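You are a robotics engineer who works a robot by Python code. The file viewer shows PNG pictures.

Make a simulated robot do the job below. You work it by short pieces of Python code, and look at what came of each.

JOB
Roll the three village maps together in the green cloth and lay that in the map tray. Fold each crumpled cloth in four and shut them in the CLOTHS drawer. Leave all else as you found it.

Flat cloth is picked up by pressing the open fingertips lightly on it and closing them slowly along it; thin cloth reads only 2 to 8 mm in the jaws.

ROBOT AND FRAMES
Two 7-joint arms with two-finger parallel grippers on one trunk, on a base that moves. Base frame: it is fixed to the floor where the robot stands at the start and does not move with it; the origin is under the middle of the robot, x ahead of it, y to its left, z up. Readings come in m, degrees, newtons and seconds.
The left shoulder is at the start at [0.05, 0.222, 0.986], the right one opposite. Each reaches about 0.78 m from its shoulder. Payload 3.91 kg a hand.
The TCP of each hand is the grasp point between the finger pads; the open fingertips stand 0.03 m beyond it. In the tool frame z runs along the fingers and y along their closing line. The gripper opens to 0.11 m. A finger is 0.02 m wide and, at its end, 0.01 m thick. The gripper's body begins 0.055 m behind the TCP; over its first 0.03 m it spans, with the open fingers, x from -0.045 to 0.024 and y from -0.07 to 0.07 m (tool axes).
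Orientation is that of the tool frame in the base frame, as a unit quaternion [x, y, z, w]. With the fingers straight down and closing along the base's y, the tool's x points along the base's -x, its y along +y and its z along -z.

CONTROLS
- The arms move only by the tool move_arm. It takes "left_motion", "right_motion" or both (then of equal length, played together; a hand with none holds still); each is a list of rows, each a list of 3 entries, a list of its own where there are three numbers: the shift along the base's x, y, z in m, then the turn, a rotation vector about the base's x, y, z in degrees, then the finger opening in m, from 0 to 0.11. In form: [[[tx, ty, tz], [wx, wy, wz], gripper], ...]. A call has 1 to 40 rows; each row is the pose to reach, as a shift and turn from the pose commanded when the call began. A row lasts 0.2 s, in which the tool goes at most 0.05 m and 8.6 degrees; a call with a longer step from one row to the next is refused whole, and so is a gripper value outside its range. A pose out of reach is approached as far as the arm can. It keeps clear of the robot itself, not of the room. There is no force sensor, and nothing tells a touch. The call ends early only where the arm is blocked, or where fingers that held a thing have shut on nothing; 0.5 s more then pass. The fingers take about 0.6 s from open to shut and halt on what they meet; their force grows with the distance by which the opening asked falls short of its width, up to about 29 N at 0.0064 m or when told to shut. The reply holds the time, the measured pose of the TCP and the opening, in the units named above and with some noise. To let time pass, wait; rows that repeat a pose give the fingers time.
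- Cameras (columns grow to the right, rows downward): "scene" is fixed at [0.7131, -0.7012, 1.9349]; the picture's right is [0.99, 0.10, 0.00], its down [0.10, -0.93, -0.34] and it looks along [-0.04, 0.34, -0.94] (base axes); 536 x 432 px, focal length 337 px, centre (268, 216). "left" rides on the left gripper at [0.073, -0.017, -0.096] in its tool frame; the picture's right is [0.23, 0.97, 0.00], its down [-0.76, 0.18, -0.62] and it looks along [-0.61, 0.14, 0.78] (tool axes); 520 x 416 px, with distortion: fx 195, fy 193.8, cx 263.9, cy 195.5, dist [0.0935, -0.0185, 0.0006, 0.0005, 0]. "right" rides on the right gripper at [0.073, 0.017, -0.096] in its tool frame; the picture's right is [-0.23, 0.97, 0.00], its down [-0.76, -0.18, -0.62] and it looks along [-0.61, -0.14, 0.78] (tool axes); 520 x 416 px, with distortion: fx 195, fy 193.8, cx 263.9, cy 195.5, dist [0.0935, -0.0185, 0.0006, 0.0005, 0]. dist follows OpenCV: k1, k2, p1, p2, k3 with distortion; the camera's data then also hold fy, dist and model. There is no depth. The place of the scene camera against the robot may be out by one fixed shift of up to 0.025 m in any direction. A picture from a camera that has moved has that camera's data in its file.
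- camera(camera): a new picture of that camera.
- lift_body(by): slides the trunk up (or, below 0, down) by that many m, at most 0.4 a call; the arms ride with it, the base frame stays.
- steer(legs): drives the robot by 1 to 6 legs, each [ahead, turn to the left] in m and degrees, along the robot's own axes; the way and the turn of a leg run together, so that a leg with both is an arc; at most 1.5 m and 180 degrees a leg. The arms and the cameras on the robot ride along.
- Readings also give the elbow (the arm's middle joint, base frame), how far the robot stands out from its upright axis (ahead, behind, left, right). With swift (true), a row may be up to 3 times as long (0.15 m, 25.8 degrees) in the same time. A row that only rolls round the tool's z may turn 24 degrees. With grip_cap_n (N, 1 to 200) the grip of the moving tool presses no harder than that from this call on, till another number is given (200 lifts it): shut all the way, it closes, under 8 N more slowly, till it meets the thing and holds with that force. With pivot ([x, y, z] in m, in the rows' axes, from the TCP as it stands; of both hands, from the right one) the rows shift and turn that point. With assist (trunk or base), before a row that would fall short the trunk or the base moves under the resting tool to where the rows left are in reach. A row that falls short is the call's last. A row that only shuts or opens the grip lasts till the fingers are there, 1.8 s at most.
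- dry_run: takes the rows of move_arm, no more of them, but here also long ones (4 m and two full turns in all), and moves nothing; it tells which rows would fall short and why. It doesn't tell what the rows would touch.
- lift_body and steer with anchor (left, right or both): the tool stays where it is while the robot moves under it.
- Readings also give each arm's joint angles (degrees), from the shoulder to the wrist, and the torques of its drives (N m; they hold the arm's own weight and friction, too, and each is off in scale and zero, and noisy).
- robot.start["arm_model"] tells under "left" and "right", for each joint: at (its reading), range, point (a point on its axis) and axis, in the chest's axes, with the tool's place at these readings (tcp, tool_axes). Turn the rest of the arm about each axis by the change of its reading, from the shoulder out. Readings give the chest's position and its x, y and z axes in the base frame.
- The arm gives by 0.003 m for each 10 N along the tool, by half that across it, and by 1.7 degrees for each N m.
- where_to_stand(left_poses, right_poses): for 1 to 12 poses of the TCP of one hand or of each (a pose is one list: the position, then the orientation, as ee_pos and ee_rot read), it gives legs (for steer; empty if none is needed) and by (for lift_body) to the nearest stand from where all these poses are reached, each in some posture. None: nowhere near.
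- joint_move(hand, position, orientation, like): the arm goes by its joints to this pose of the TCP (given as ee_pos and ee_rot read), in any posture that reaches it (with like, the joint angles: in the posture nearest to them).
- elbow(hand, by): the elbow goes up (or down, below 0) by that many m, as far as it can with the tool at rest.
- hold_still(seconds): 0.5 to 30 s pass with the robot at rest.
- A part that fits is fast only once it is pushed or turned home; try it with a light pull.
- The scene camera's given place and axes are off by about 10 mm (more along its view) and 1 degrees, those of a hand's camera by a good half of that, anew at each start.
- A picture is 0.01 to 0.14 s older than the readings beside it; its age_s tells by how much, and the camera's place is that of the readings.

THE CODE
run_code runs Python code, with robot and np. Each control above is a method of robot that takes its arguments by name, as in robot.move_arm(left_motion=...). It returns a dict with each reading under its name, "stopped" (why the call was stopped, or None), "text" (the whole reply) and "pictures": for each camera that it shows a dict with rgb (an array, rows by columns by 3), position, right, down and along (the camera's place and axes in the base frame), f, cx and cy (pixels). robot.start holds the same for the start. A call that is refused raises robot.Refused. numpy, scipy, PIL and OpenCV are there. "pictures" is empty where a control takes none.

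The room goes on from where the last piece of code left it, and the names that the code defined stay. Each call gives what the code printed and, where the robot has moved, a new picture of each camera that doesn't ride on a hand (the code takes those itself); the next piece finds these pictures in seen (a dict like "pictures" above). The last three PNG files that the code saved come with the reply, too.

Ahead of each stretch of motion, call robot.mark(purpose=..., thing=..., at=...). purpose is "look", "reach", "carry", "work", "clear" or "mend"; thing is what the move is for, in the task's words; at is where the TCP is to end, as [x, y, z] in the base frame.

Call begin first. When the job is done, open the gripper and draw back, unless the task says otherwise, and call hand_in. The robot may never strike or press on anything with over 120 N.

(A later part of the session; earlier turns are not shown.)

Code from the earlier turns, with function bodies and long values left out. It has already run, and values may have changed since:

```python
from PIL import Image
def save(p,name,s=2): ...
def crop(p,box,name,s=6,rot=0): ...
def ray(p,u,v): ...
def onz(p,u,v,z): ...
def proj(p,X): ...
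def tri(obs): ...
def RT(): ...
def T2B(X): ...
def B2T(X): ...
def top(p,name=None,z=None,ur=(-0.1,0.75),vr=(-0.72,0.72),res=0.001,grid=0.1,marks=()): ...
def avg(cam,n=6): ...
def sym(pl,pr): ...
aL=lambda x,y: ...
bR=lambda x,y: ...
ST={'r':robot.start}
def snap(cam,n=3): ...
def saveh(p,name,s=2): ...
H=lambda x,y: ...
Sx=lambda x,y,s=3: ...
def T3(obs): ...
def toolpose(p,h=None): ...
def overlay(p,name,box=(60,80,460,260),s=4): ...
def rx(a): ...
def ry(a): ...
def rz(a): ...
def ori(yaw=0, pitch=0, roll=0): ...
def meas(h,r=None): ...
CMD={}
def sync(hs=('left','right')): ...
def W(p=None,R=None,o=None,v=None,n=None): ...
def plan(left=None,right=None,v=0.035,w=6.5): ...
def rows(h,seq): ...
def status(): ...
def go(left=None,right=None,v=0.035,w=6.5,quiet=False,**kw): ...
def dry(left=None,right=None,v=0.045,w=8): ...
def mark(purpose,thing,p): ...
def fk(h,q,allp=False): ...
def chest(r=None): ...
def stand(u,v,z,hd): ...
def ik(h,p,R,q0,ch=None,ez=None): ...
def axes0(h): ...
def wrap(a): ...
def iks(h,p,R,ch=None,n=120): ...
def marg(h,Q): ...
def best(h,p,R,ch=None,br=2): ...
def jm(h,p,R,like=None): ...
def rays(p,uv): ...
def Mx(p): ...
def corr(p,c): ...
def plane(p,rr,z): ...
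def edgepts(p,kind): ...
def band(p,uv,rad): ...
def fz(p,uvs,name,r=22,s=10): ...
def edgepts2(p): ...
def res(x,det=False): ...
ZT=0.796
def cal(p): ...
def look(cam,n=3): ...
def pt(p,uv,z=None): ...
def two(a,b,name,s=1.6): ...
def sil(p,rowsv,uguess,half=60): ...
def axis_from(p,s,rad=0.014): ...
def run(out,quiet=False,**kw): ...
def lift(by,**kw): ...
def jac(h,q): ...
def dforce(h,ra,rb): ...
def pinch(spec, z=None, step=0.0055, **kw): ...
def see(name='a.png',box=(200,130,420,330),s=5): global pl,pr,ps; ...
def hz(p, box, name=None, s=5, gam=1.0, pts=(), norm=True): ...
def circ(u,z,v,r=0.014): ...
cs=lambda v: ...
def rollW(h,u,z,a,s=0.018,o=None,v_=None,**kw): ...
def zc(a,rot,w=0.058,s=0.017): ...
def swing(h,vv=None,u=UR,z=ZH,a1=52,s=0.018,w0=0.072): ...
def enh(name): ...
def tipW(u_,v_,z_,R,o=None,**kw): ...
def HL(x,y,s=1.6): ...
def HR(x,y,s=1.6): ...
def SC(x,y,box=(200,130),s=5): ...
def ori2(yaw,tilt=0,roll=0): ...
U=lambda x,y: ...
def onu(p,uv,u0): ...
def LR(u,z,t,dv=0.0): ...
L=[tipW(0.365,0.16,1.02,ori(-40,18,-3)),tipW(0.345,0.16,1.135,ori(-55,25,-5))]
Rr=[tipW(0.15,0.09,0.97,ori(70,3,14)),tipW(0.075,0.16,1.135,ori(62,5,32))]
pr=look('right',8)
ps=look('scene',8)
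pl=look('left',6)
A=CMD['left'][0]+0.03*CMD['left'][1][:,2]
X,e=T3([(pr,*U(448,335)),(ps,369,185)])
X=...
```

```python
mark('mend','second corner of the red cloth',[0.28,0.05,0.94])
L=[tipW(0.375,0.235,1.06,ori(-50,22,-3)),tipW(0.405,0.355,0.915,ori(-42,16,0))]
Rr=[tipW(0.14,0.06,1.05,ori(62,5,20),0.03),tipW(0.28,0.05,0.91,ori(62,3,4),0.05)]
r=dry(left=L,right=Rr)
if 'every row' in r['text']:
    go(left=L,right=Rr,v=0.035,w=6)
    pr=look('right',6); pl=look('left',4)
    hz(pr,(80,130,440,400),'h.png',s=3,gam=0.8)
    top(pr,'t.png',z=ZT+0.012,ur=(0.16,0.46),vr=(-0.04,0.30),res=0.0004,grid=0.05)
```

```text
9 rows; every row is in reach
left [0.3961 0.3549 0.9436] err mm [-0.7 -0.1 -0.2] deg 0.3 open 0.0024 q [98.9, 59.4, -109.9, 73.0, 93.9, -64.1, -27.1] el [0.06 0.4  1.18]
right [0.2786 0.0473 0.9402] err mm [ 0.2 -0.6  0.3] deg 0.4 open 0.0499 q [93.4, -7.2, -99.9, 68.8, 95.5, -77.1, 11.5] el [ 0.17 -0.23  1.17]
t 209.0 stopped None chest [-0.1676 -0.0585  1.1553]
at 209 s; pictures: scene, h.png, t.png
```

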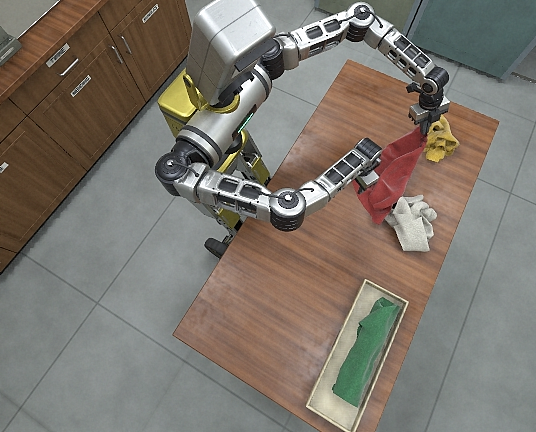

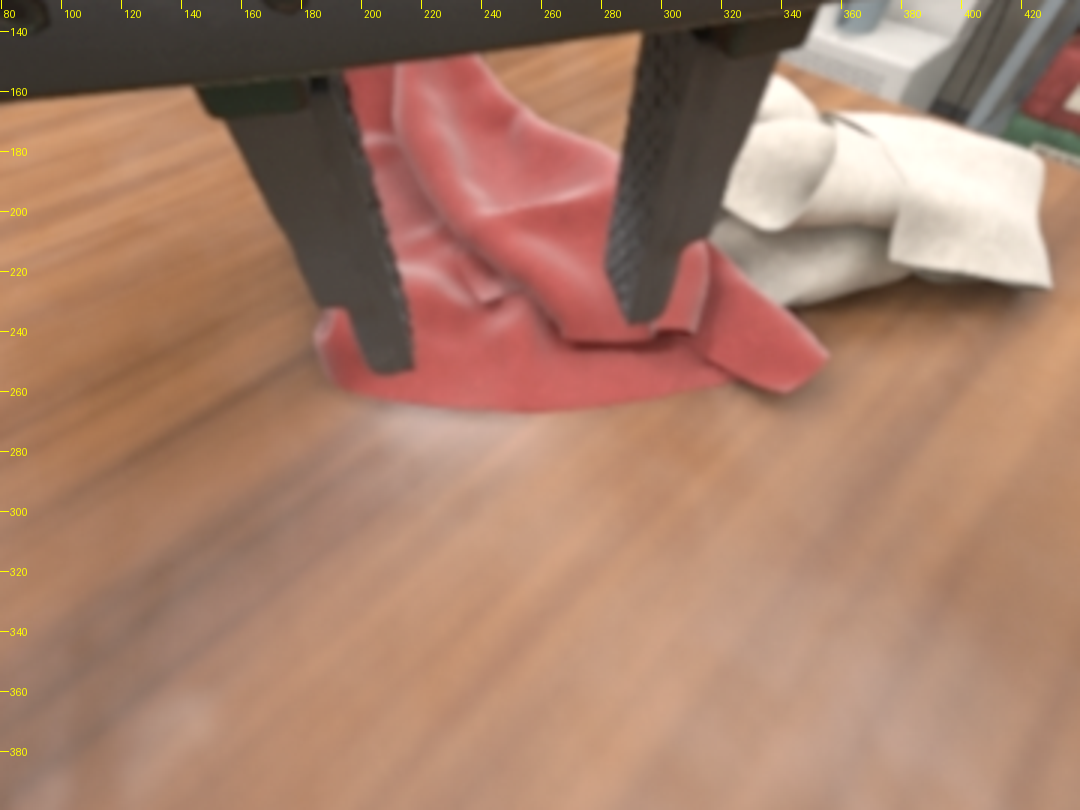

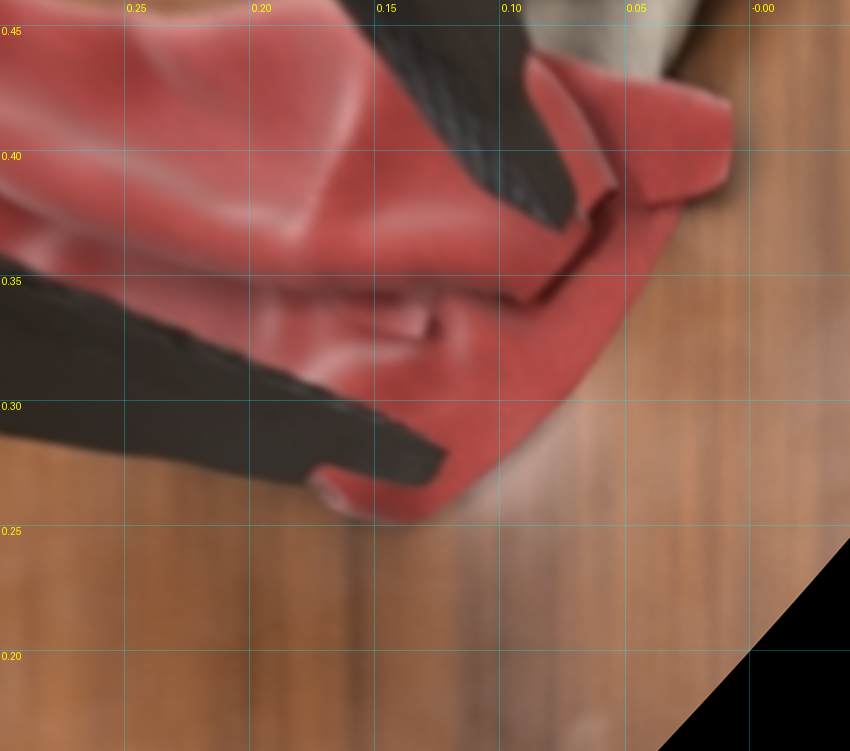

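```python
pr=look('right',12); pl=look('left',10); ps=look('scene',10)
hz(pr,(195,165,335,275),'h.png',s=8,gam=1.0)
hz(pl,(250,190,430,340),'h2.png',s=6,gam=1.0)
hz(ps,(350,140,425,235),'s.png',s=10,gam=0.7)
```

```text
at 209 s; pictures: h.png, h2.png, s.png
```

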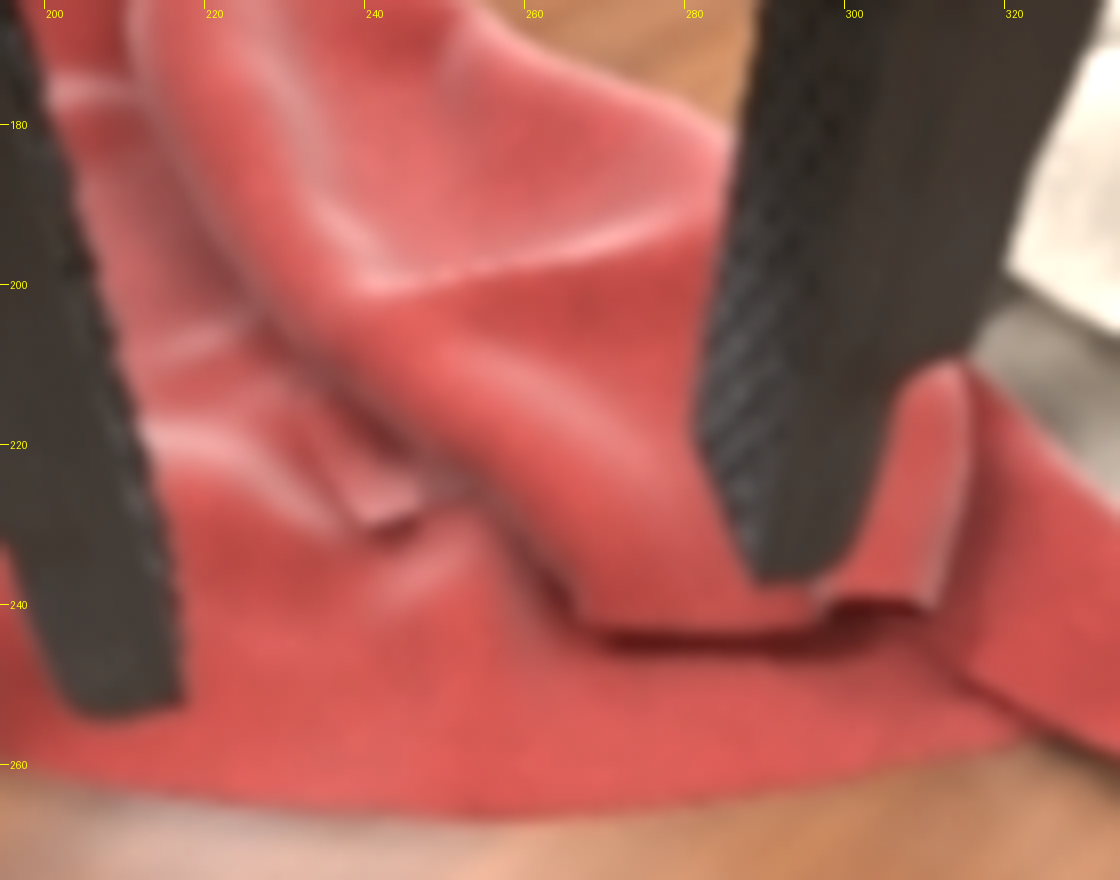

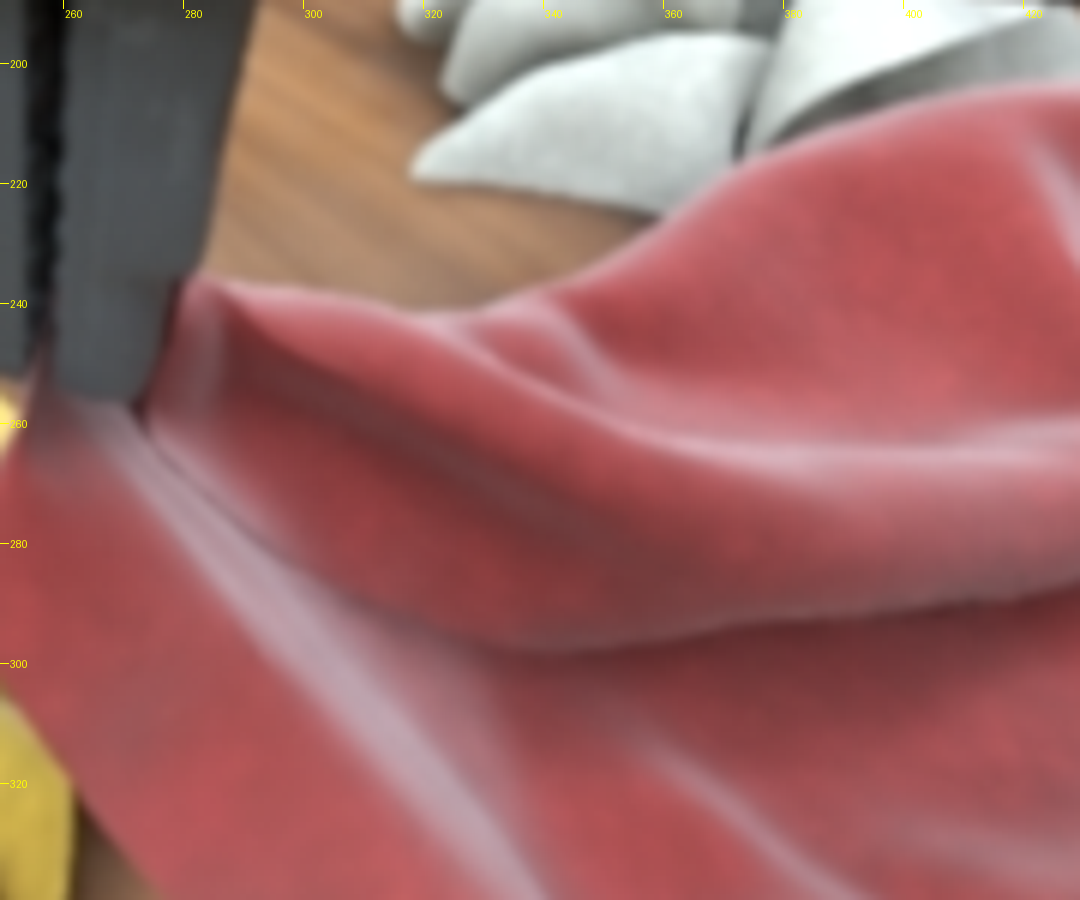

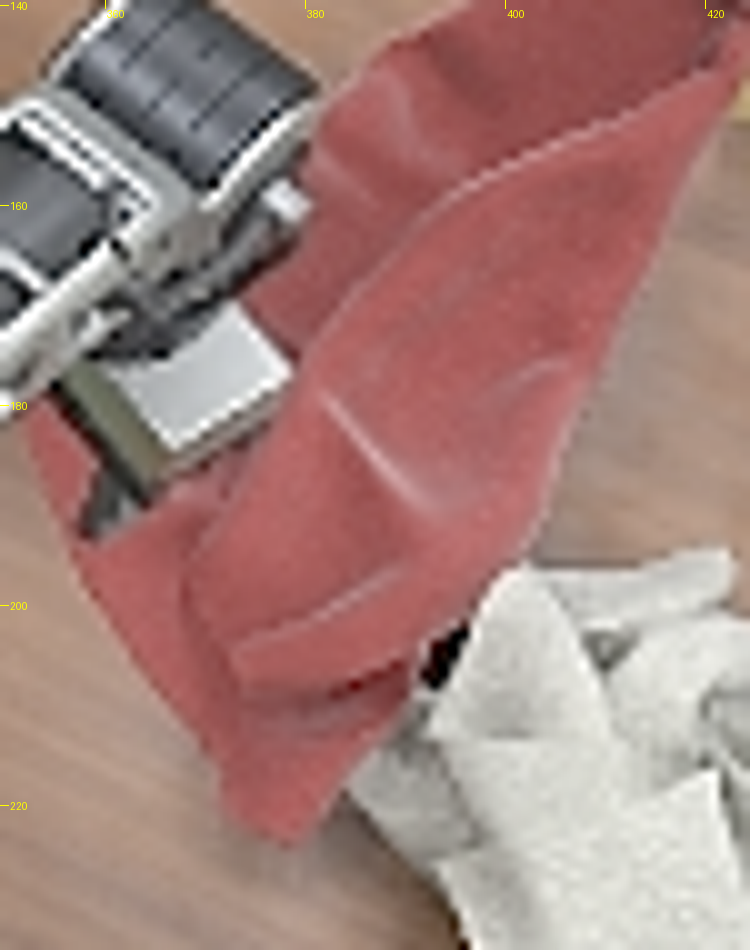

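```python
hz(pl,(380,190,520,350),'h2.png',s=7,gam=1.0,pts=[np.array([[0.338,0.088,0.808]]),np.array([[0.325,0.13,0.808]])])
```

```text
at 209 s; pictures: h2.png
```

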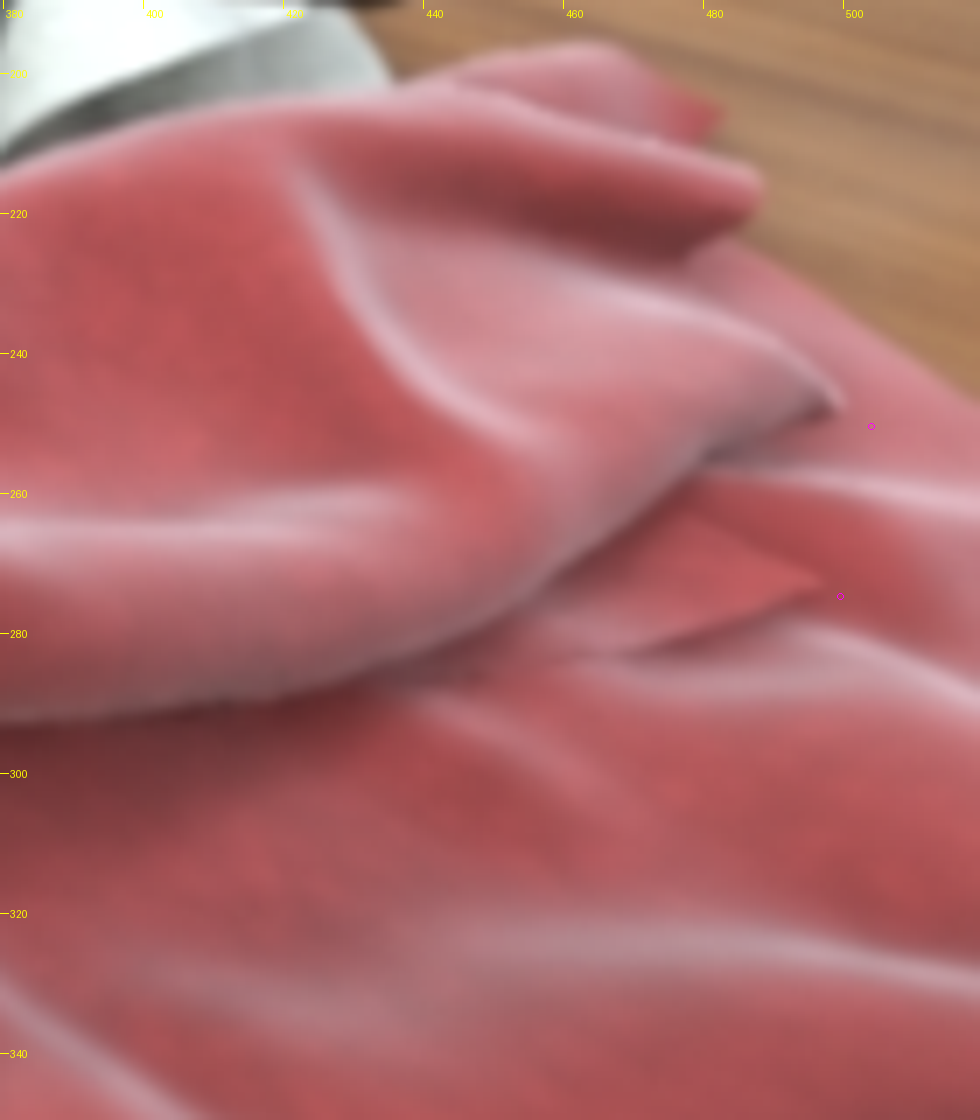

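```python
X,e=T3([(pr,*U(240.5,230.5)),(pl,*U(497.5,272.5))]); print(X,e)
for q in ((468,283),(455,284),(476,262)): print(pt(pl,U(*q),X[2]))
R=ori(-10)
mark('reach','second corner of the red cloth',[0.33,0.15,0.832])
go(right=[tipW(0.30,0.10,0.895,ori(25,6,5),0.046),tipW(0.318,0.148,0.85,ori(-10,4,0),0.044)],v=0.035,w=7.5)
pr=look('right',8)
hz(pr,(150,160,370,330),'h.png',s=5,gam=1.0)
top(pr,'t.png',z=X[2],ur=(0.24,0.42),vr=(0.04,0.26),res=0.00025,grid=0.02)
```

```text
[0.3259 0.1302 0.8091] [0.0012, 0.0012]
[0.3337 0.1648 0.8091]
[0.3387 0.1754 0.8091]
[0.3434 0.1292 0.8091]
!! None {'right hand out of reach, approached as far as the arm can': 'row 8 (row 8: joint 2 at its end (1 is at the shoulder); short by 0.014 m and 7.0 degrees)'}
left [0.396  0.3551 0.9444] err mm [-0.7  0.1  0.6] deg 0.3 open 0.0024 q [100.6, 59.0, -112.7, 73.0, 95.2, -63.1, -27.1] el [0.06 0.4  1.18]
right [0.3025 0.1126 0.9152] err mm [-13.4 -35.4  35.3] deg 24.7 open 0.0437 q [81.7, -23.4, -88.6, 43.0, 77.6, -81.4, 50.8] el [ 0.14 -0.15  1.12]
t 211.2 stopped None chest [-0.1676 -0.0583  1.1562]
at 211 s; pictures: scene, h.png, t.png
```

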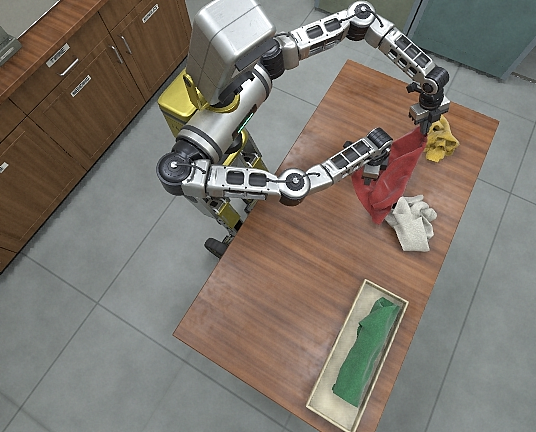

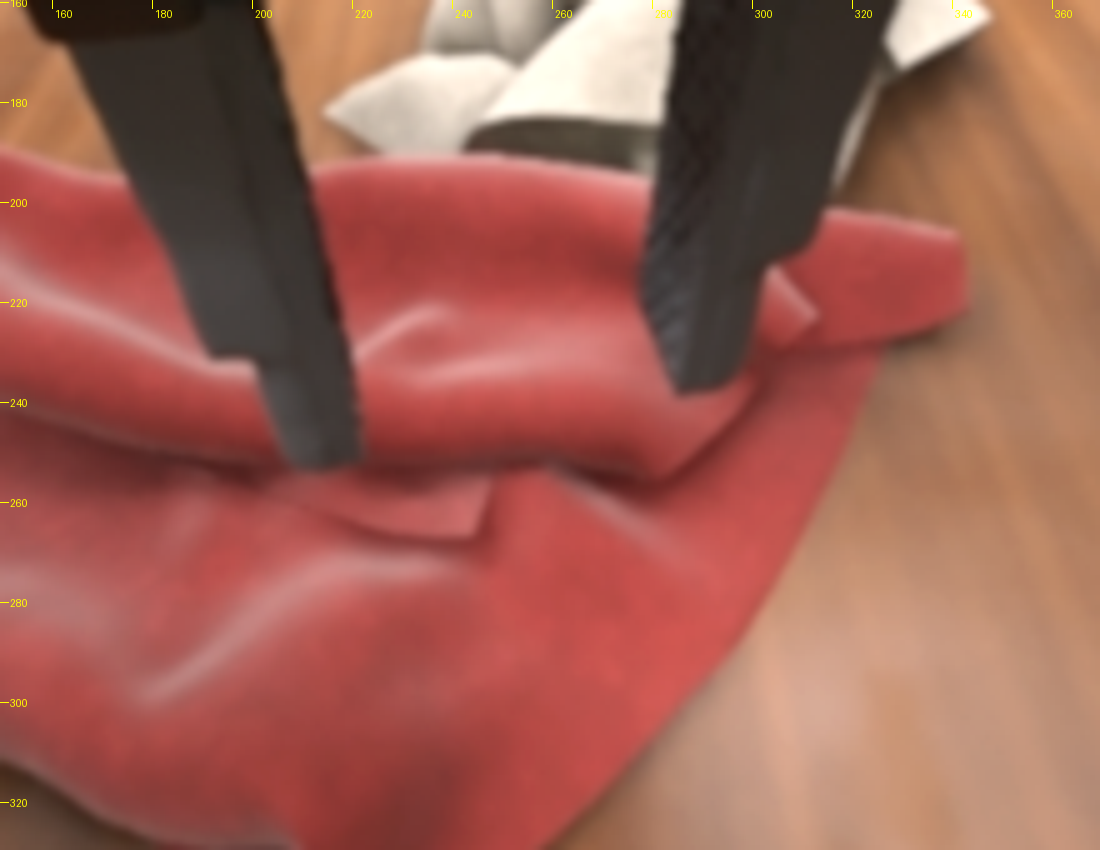

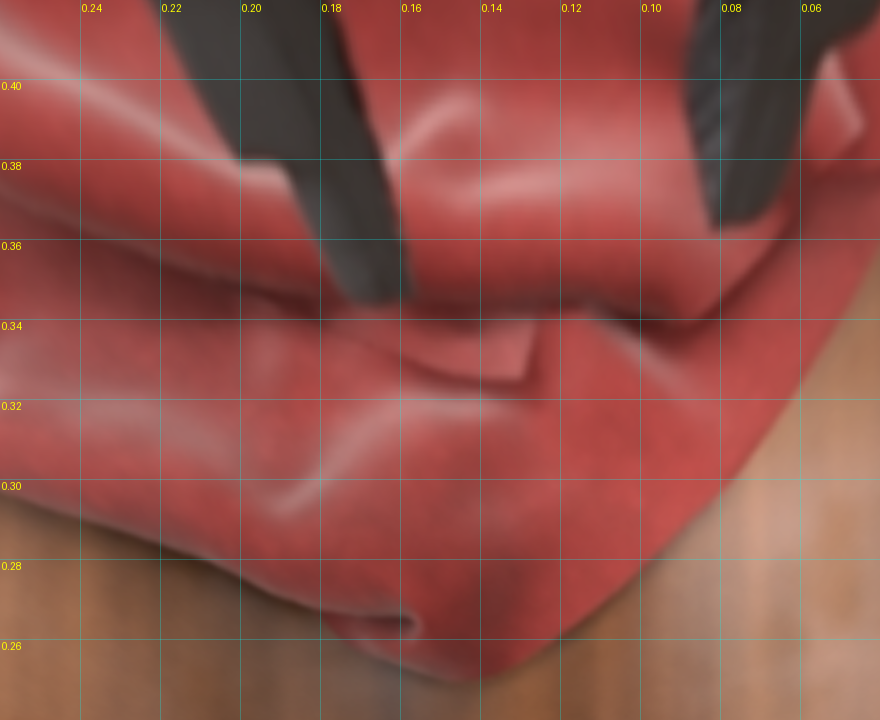

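```python
sync(('right',)); CMD['right'][2]=0.044
def run(out,quiet=False,**kw):
    n=len(next(iter(out.values())))
    for i in range(0,n,40):
        r=robot.move_arm(**{h+'_motion':rows(h,s[i:i+40]) for h,s in out.items()},**kw); ST['r']=r
        for h,s in out.items(): CMD[h]=list(s[i:i+40][-1])
        extra=[k for k in r if k not in robot.start and 'allow a turn' not in k]
        if r['stopped'] or extra: print('!!',r['stopped'],{k:r[k] for k in extra})
        if r['stopped'] or any('out of reach' in k for k in extra):
            status(); sync(out.keys()); raise RuntimeError('stopped')
    if not quiet: status()
    return r
def ago(left=None,right=None,**kw):
    r=dry(left=left,right=right)
    if 'every row' not in r['text']: raise RuntimeError('reach')
    return go(left=left,right=right,**kw)
R=ori2(43,7)
P=np.array([0.30,0.08])+0.012*np.array([0.73,0.68])
print(P,best('right',np.r_[P,0.8]-0.03*R[:,2],R))
Rr=[tipW(P[0],P[1],0.83,R,0.04),tipW(P[0],P[1],0.8005,R,0.04,v=0.015)]
r=dry(right=Rr)
```

```text
[0.3088 0.0882] (3, array([ 72., -20., -91.,  43.,  72., -74.,  19.]), array([ 0.14, -0.17,  1.07]))
8 rows; every row is in reach
at 211 s; pictures: scene
```

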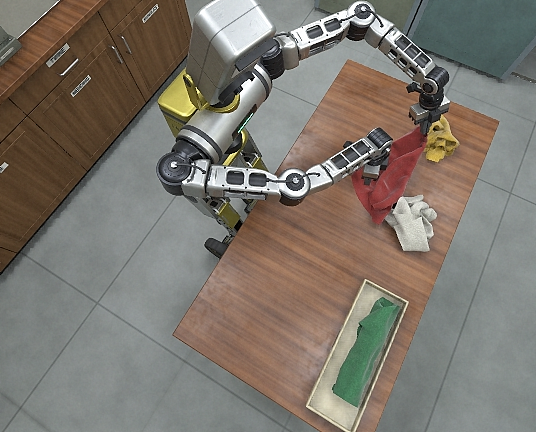

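```python
R=ori2(43,9); P=P+[0.002,0.002]
mark('mend','rim of the red cloth',[P[0],P[1],0.831])
ago(right=[tipW(P[0],P[1],0.83,R,0.04),tipW(P[0],P[1],0.8008,R,0.04,v=0.015)],w=7.5,quiet=True)
pr=look('right',3); a=hz(pr,(170,170,350,330),s=4)
pinch({'right':0},step=0.005)
pr=look('right',3); Image.fromarray(np.hstack([a,hz(pr,(170,170,350,330),s=4)])).save('h.png')
```

```text
8 rows; every row is in reach
left [0.3959 0.3552 0.9444] err mm [-0.8  0.2  0.6] deg 0.2 open 0.0024 q [100.7, 59.0, -112.6, 73.0, 95.2, -63.2, -27.1] el [0.06 0.4  1.18]
right [0.3077 0.087  0.8321] err mm [0.4 0.1 1.7] deg 0.2 open 0.0019 q [73.7, -17.9, -95.0, 46.1, 75.2, -70.9, 21.9] el [ 0.14 -0.18  1.08]
t 216.6 stopped None chest [-0.1677 -0.0585  1.1554]
at 217 s; pictures: scene, h.png
```

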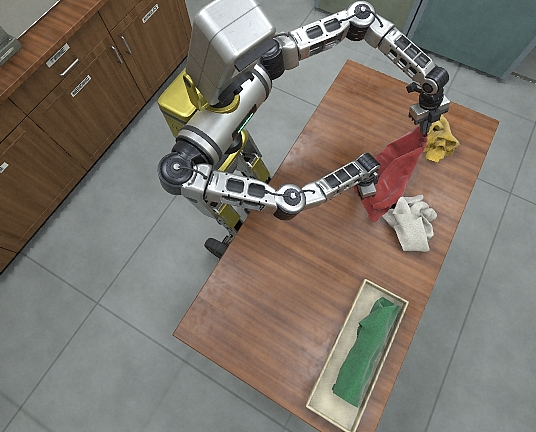

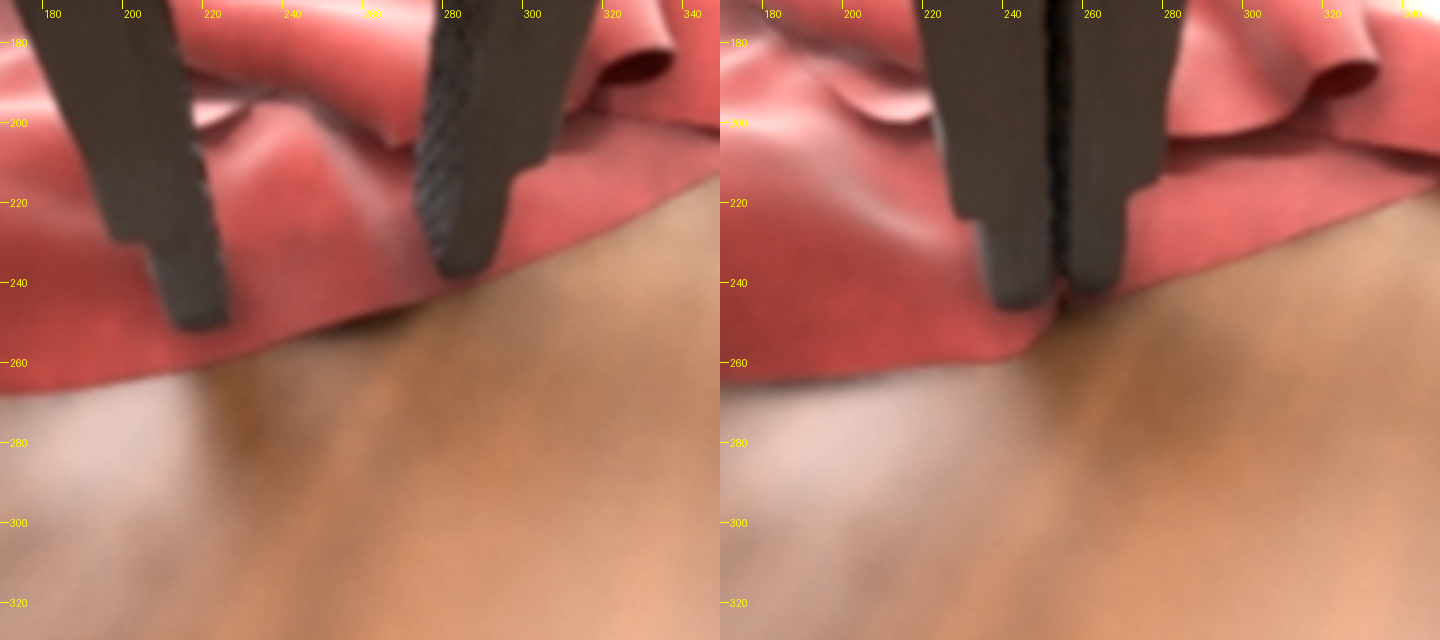

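```python
mark('work','red cloth',[0.30,-0.18,1.16])
ago(right=[tipW(0.305,0.065,0.875,ori2(48,12))],v=0.03)
pr=look('right',3); hz(pr,(130,140,390,380),'h.png',s=4)
```

```text
2 rows; every row is in reach
left [0.3961 0.3555 0.9443] err mm [-0.7  0.5  0.5] deg 0.2 open 0.0024 q [100.7, 59.0, -112.6, 73.0, 95.2, -63.1, -27.1] el [0.06 0.4  1.18]
right [0.3008 0.0604 0.9042] err mm [-0.   0.1 -0.1] deg 0.2 open 0.0019 q [81.4, -6.5, -91.5, 67.0, 77.4, -75.2, 24.9] el [ 0.17 -0.24  1.11]
t 217.7 stopped None chest [-0.1676 -0.0582  1.1559]
at 218 s; pictures: scene, h.png
```

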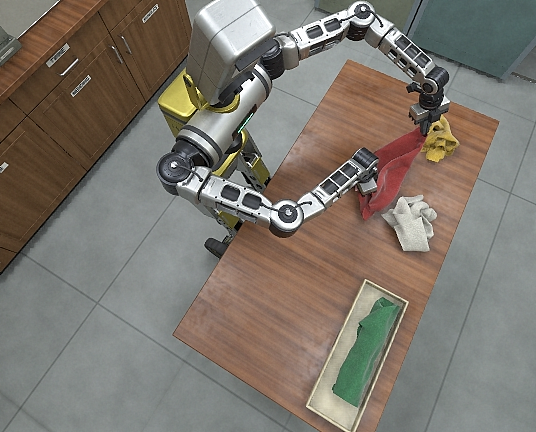

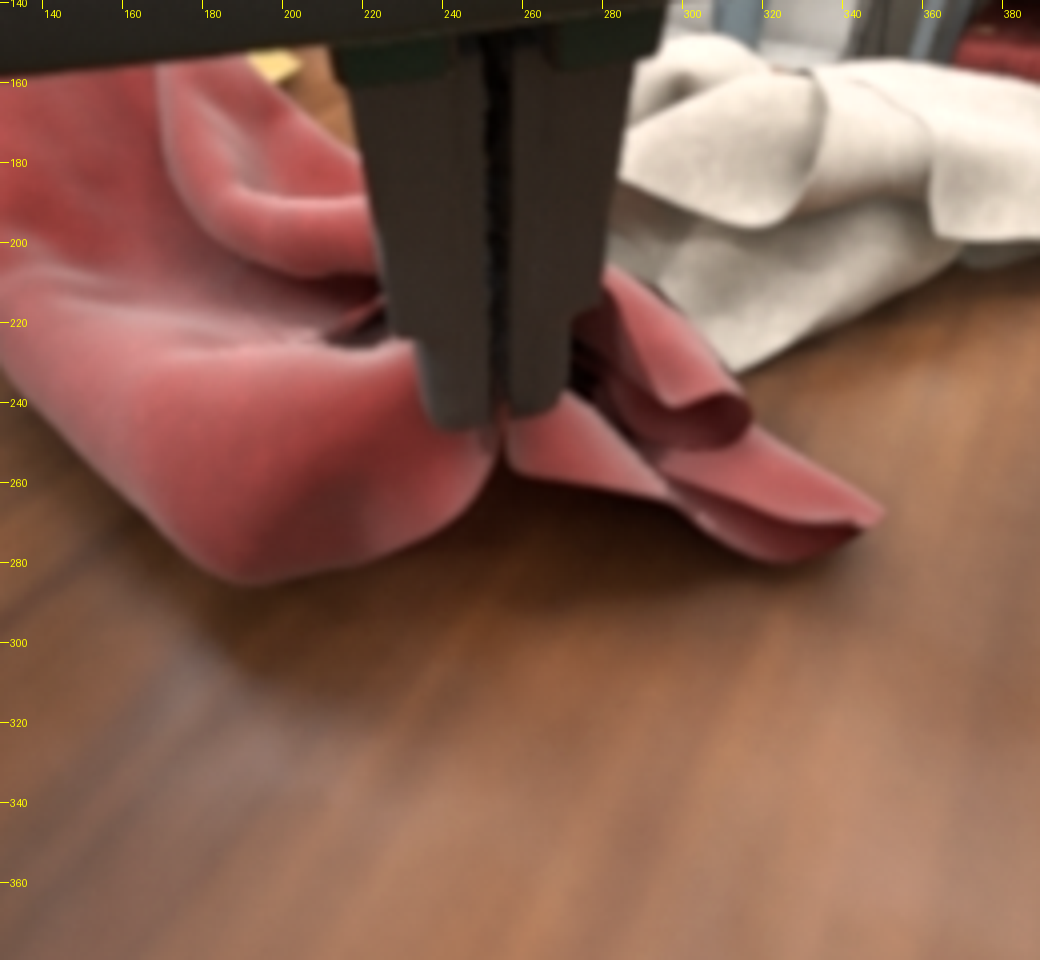

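```python
mark('work','red cloth',[0.125,-0.235,0.93])
def LR2(u,v,z,t,yl,sep=0.328):
    return tipW(u,v,z,ori(yl,t,-t*0.3)),tipW(u,v-sep,z,ori(62,t,t*0.3))
L=[tipW(0.385,0.27,1.03,ori(-35,20,-3))]; Rr=[tipW(0.325,-0.04,1.02,ori(55,16,10))]
for p in [(0.365,0.125,1.14,26,-20),(0.38,0.09,1.155,27,-12),(0.335,0.09,1.128,23,-5),(0.235,0.09,1.062,15,8),(0.15,0.09,0.975,8,20),(0.125,0.09,0.905,4,28)]:
    a,b=LR2(*p); L.append(a); Rr.append(b)
ago(left=L,right=Rr,v=0.032,w=6)
see(box=(230,90,450,290),s=4)
top(ps,'t.png',z=ZT+0.005,ur=(0.0,0.45),vr=(-0.35,0.25),res=0.0006,grid=0.05)
```

```text
19 rows; every row is in reach
left [0.122  0.0905 0.9352] err mm [-0.9 -0.2  0.3] deg 0.2 open 0.0024 q [110.2, 48.5, -118.4, 141.3, 84.1, -70.6, 120.7] el [0.1  0.37 1.22]
right [ 0.1227 -0.2387  0.9344] err mm [-0.2 -0.1 -0.5] deg 0.1 open 0.0019 q [84.1, 56.7, -91.2, 139.9, 79.4, -86.7, 19.8] el [ 0.05 -0.52  1.13]
t 223.3 stopped None chest [-0.1676 -0.0584  1.1526]
at 224 s; pictures: scene, a.png, s.png, t.png
```

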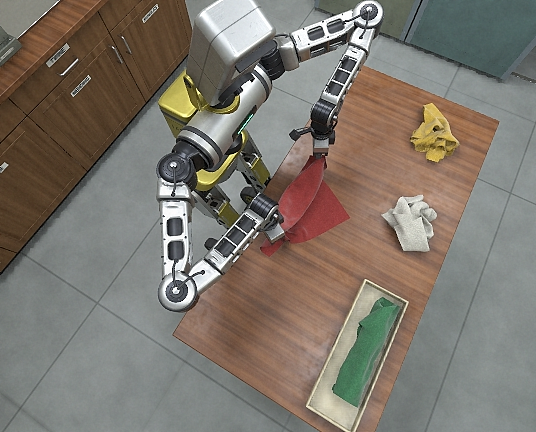

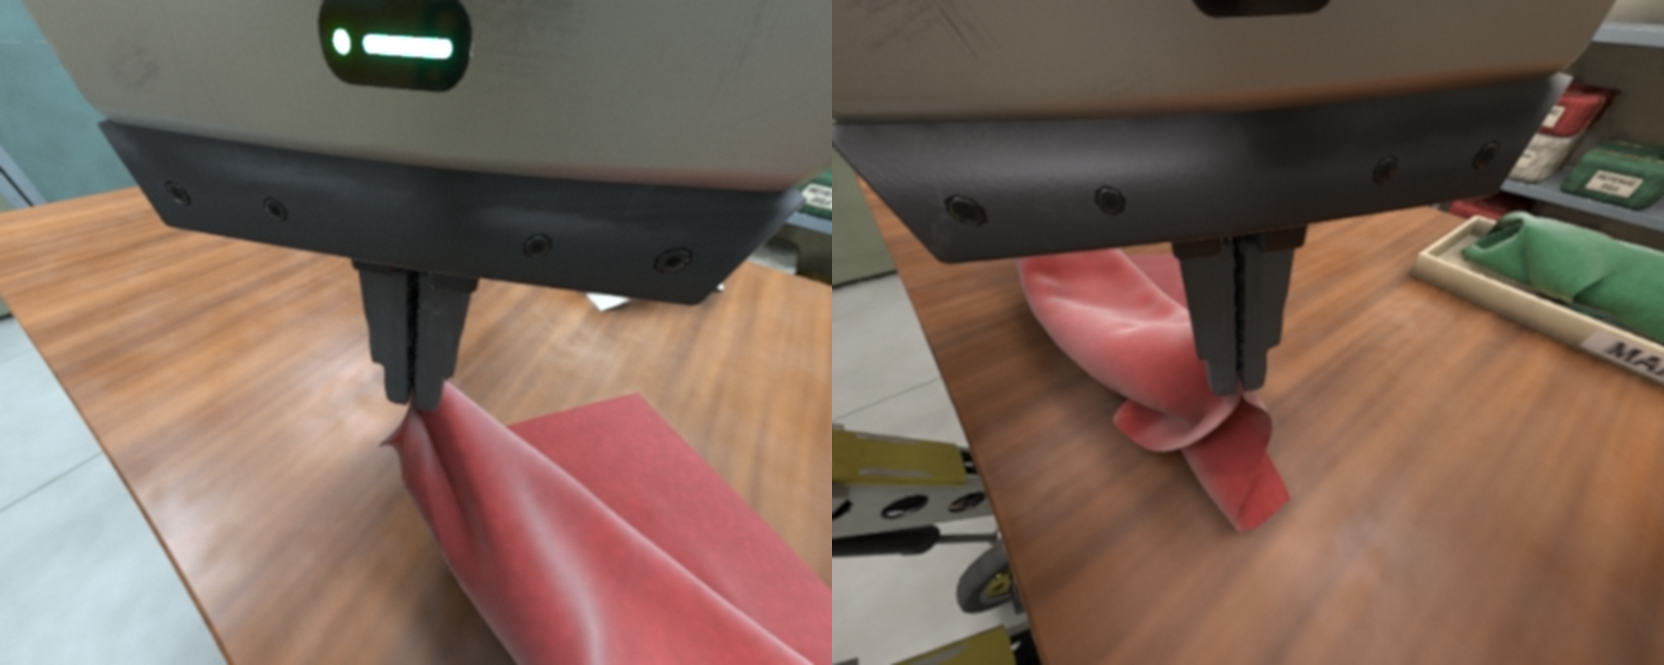

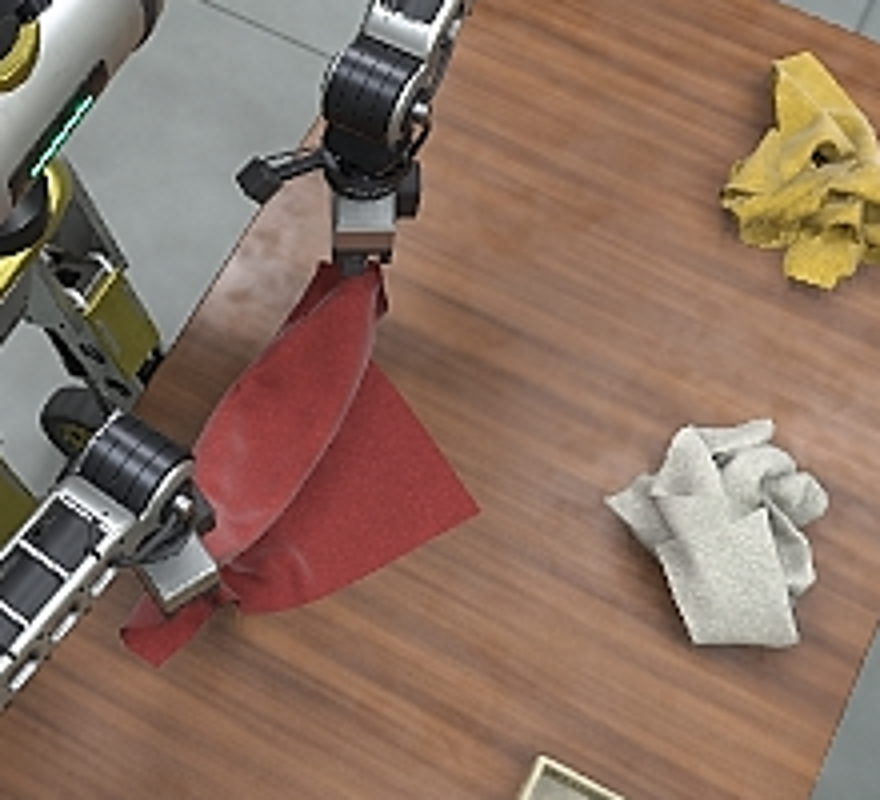

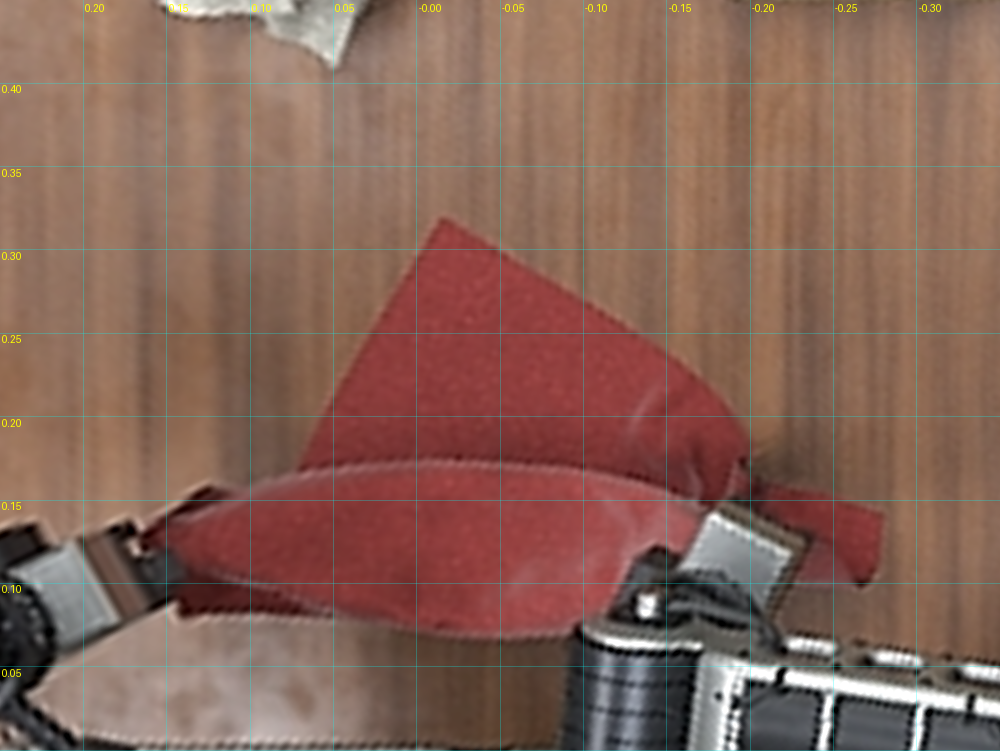

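```python
mark('clear','red cloth',[0.12,-0.22,0.89])
go(right=[tipW(0.12,-0.222,0.865,ori(66,3,1))],quiet=True)
R=ori(105); dg=np.array([-0.967,-0.255]); P=np.array([0.319,-0.016])+0.036*dg
mark('reach','second corner of the red cloth',[P[0],P[1],0.831])
ago(right=[W(o=0.04,n=2),tipW(0.17,-0.17,0.915,ori(76,2,1),0.04),tipW(0.265,-0.055,0.885,ori(98),0.04),tipW(P[0],P[1],0.835,R,0.04)],v=0.04,w=7.5)
pr=look('right',5)
hz(pr,(130,140,390,380),'h.png',s=4,gam=0.9,pts=[np.array([[*P,0.799]])+0.02*R[:,1],np.array([[*P,0.799]])-0.02*R[:,1]])
top(pr,'t.png',z=ZT+0.003,ur=(0.18,0.38),vr=(-0.12,0.08),res=0.00025,grid=0.02,marks=[P])
```

```text
11 rows; every row is in reach
left [0.1223 0.0903 0.9358] err mm [-0.6 -0.3  0.9] deg 0.1 open 0.0024 q [110.0, 48.4, -118.6, 141.2, 83.6, -70.5, 120.7] el [0.1  0.37 1.22]
right [ 0.2844 -0.0246  0.8651] err mm [0.2 0.6 0.1] deg 0.2 open 0.0384 q [78.7, 2.9, -93.8, 73.4, 80.5, -82.8, -35.2] el [ 0.17 -0.29  1.1 ]
t 227.3 stopped None chest [-0.1676 -0.0585  1.1547]
at 227 s; pictures: scene, h.png, t.png
```

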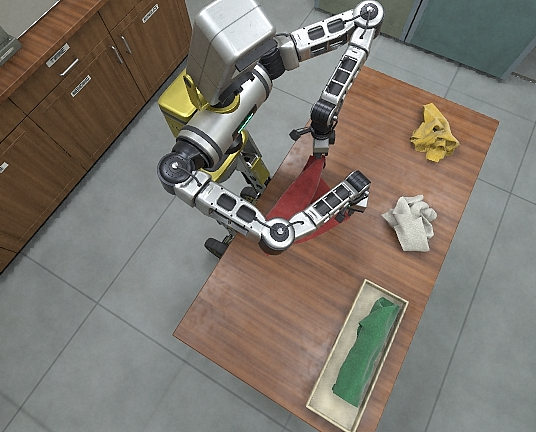

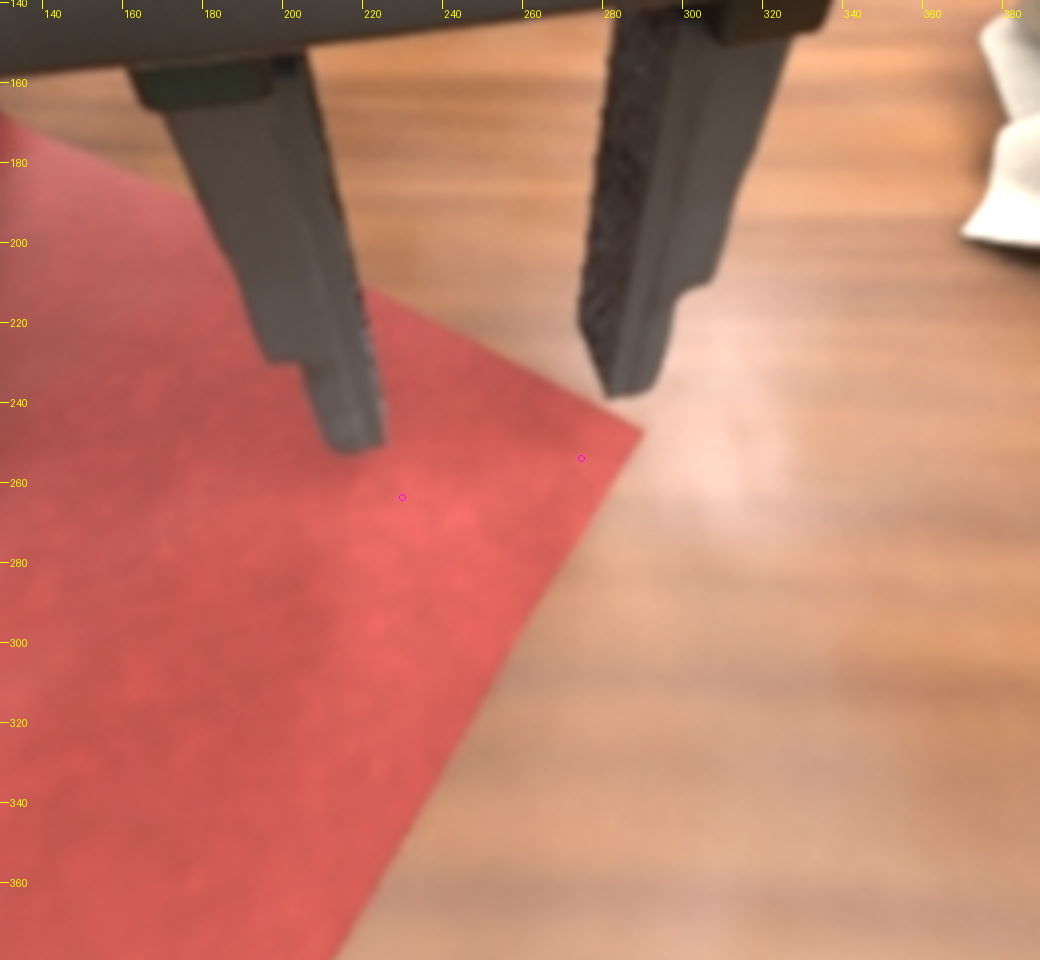

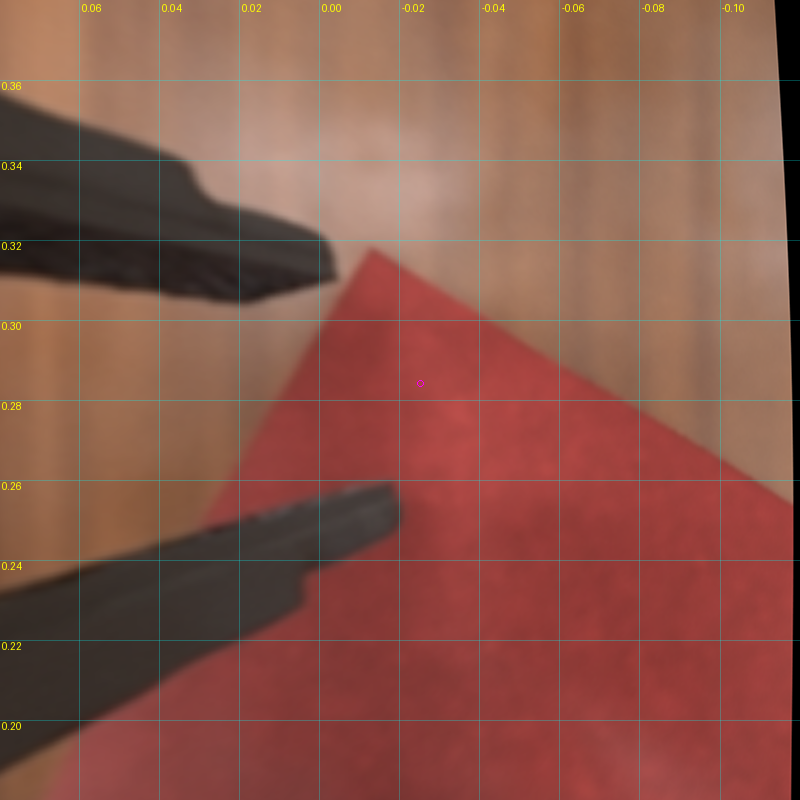

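```python
P=np.array([0.318,-0.013])+0.035*dg
go(right=[tipW(P[0],P[1],0.815,R,0.04),tipW(P[0],P[1],0.7995,R,0.04,v=0.015)],quiet=True)
mark('work','second corner of the red cloth',CMD['right'][0])
pinch({'right':0},step=0.005)
pr=look('right',3); hz(pr,(170,170,350,330),'h.png',s=5)
```

```text
left [0.122  0.0905 0.9354] err mm [-0.9 -0.1  0.5] deg 0.1 open 0.0024 q [109.8, 48.4, -118.7, 141.2, 83.4, -70.4, 120.7] el [0.1  0.37 1.22]
right [ 0.2843 -0.0214  0.8311] err mm [0.2 0.6 1.6] deg 0.2 open 0.0000 q [76.0, 1.4, -96.7, 70.2, 78.8, -78.6, -36.0] el [ 0.16 -0.28  1.08]
t 230.8 stopped None chest [-0.1678 -0.0584  1.1553]
at 231 s; pictures: scene, h.png
```

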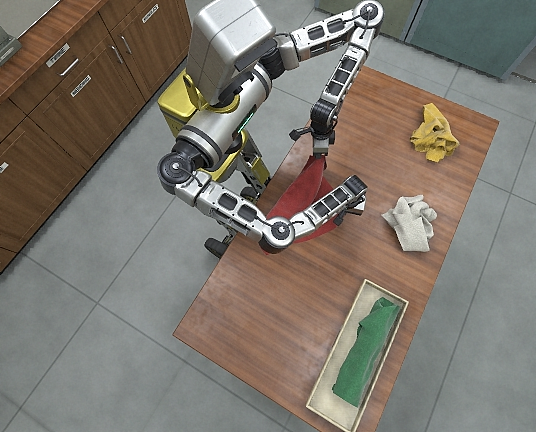

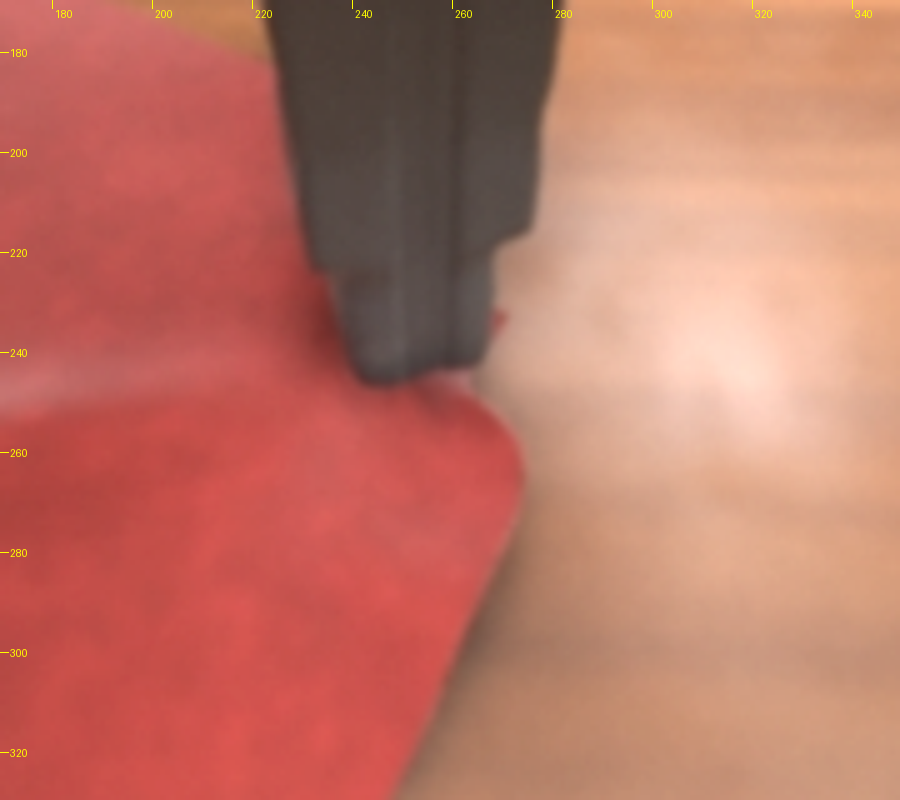

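```python
mark('mend','second corner of the red cloth',[0.286,-0.008,0.831])
eA=np.array([-0.87,0.49]); eC=np.array([-0.50,-0.865])
R=ori(61); P2=np.array([0.318,-0.013])+0.031*eA+0.011*eC
go(right=[W(CMD['right'][0]+[0,0,0.001],None,0.04,n=3)],quiet=True)
go(right=[W(CMD['right'][0]+[0,0.002,0.02],ori(92),0.04),tipW(P2[0],P2[1],0.825,R,0.04)],w=7.5)
pr=look('right',5)
hz(pr,(150,150,370,340),'h.png',s=4,gam=0.9,pts=[np.array([[*P2,0.799]])+0.02*R[:,1],np.array([[*P2,0.799]])-0.02*R[:,1]])
top(pr,'t.png',z=ZT+0.003,ur=(0.18,0.38),vr=(-0.12,0.08),res=0.00025,grid=0.02,marks=[P2])
```

```text
left [0.1222 0.0906 0.9353] err mm [-0.7 -0.   0.4] deg 0.1 open 0.0024 q [109.7, 48.4, -118.8, 141.2, 83.2, -70.4, 120.8] el [0.1  0.37 1.22]
right [ 0.286  -0.0069  0.8545] err mm [ 0.5  0.4 -0.5] deg 0.2 open 0.0403 q [76.4, -0.9, -92.8, 68.6, 78.1, -82.9, 7.8] el [ 0.17 -0.27  1.08]
t 234.0 stopped None chest [-0.1675 -0.0584  1.156 ]
at 234 s; pictures: scene, h.png, t.png
```

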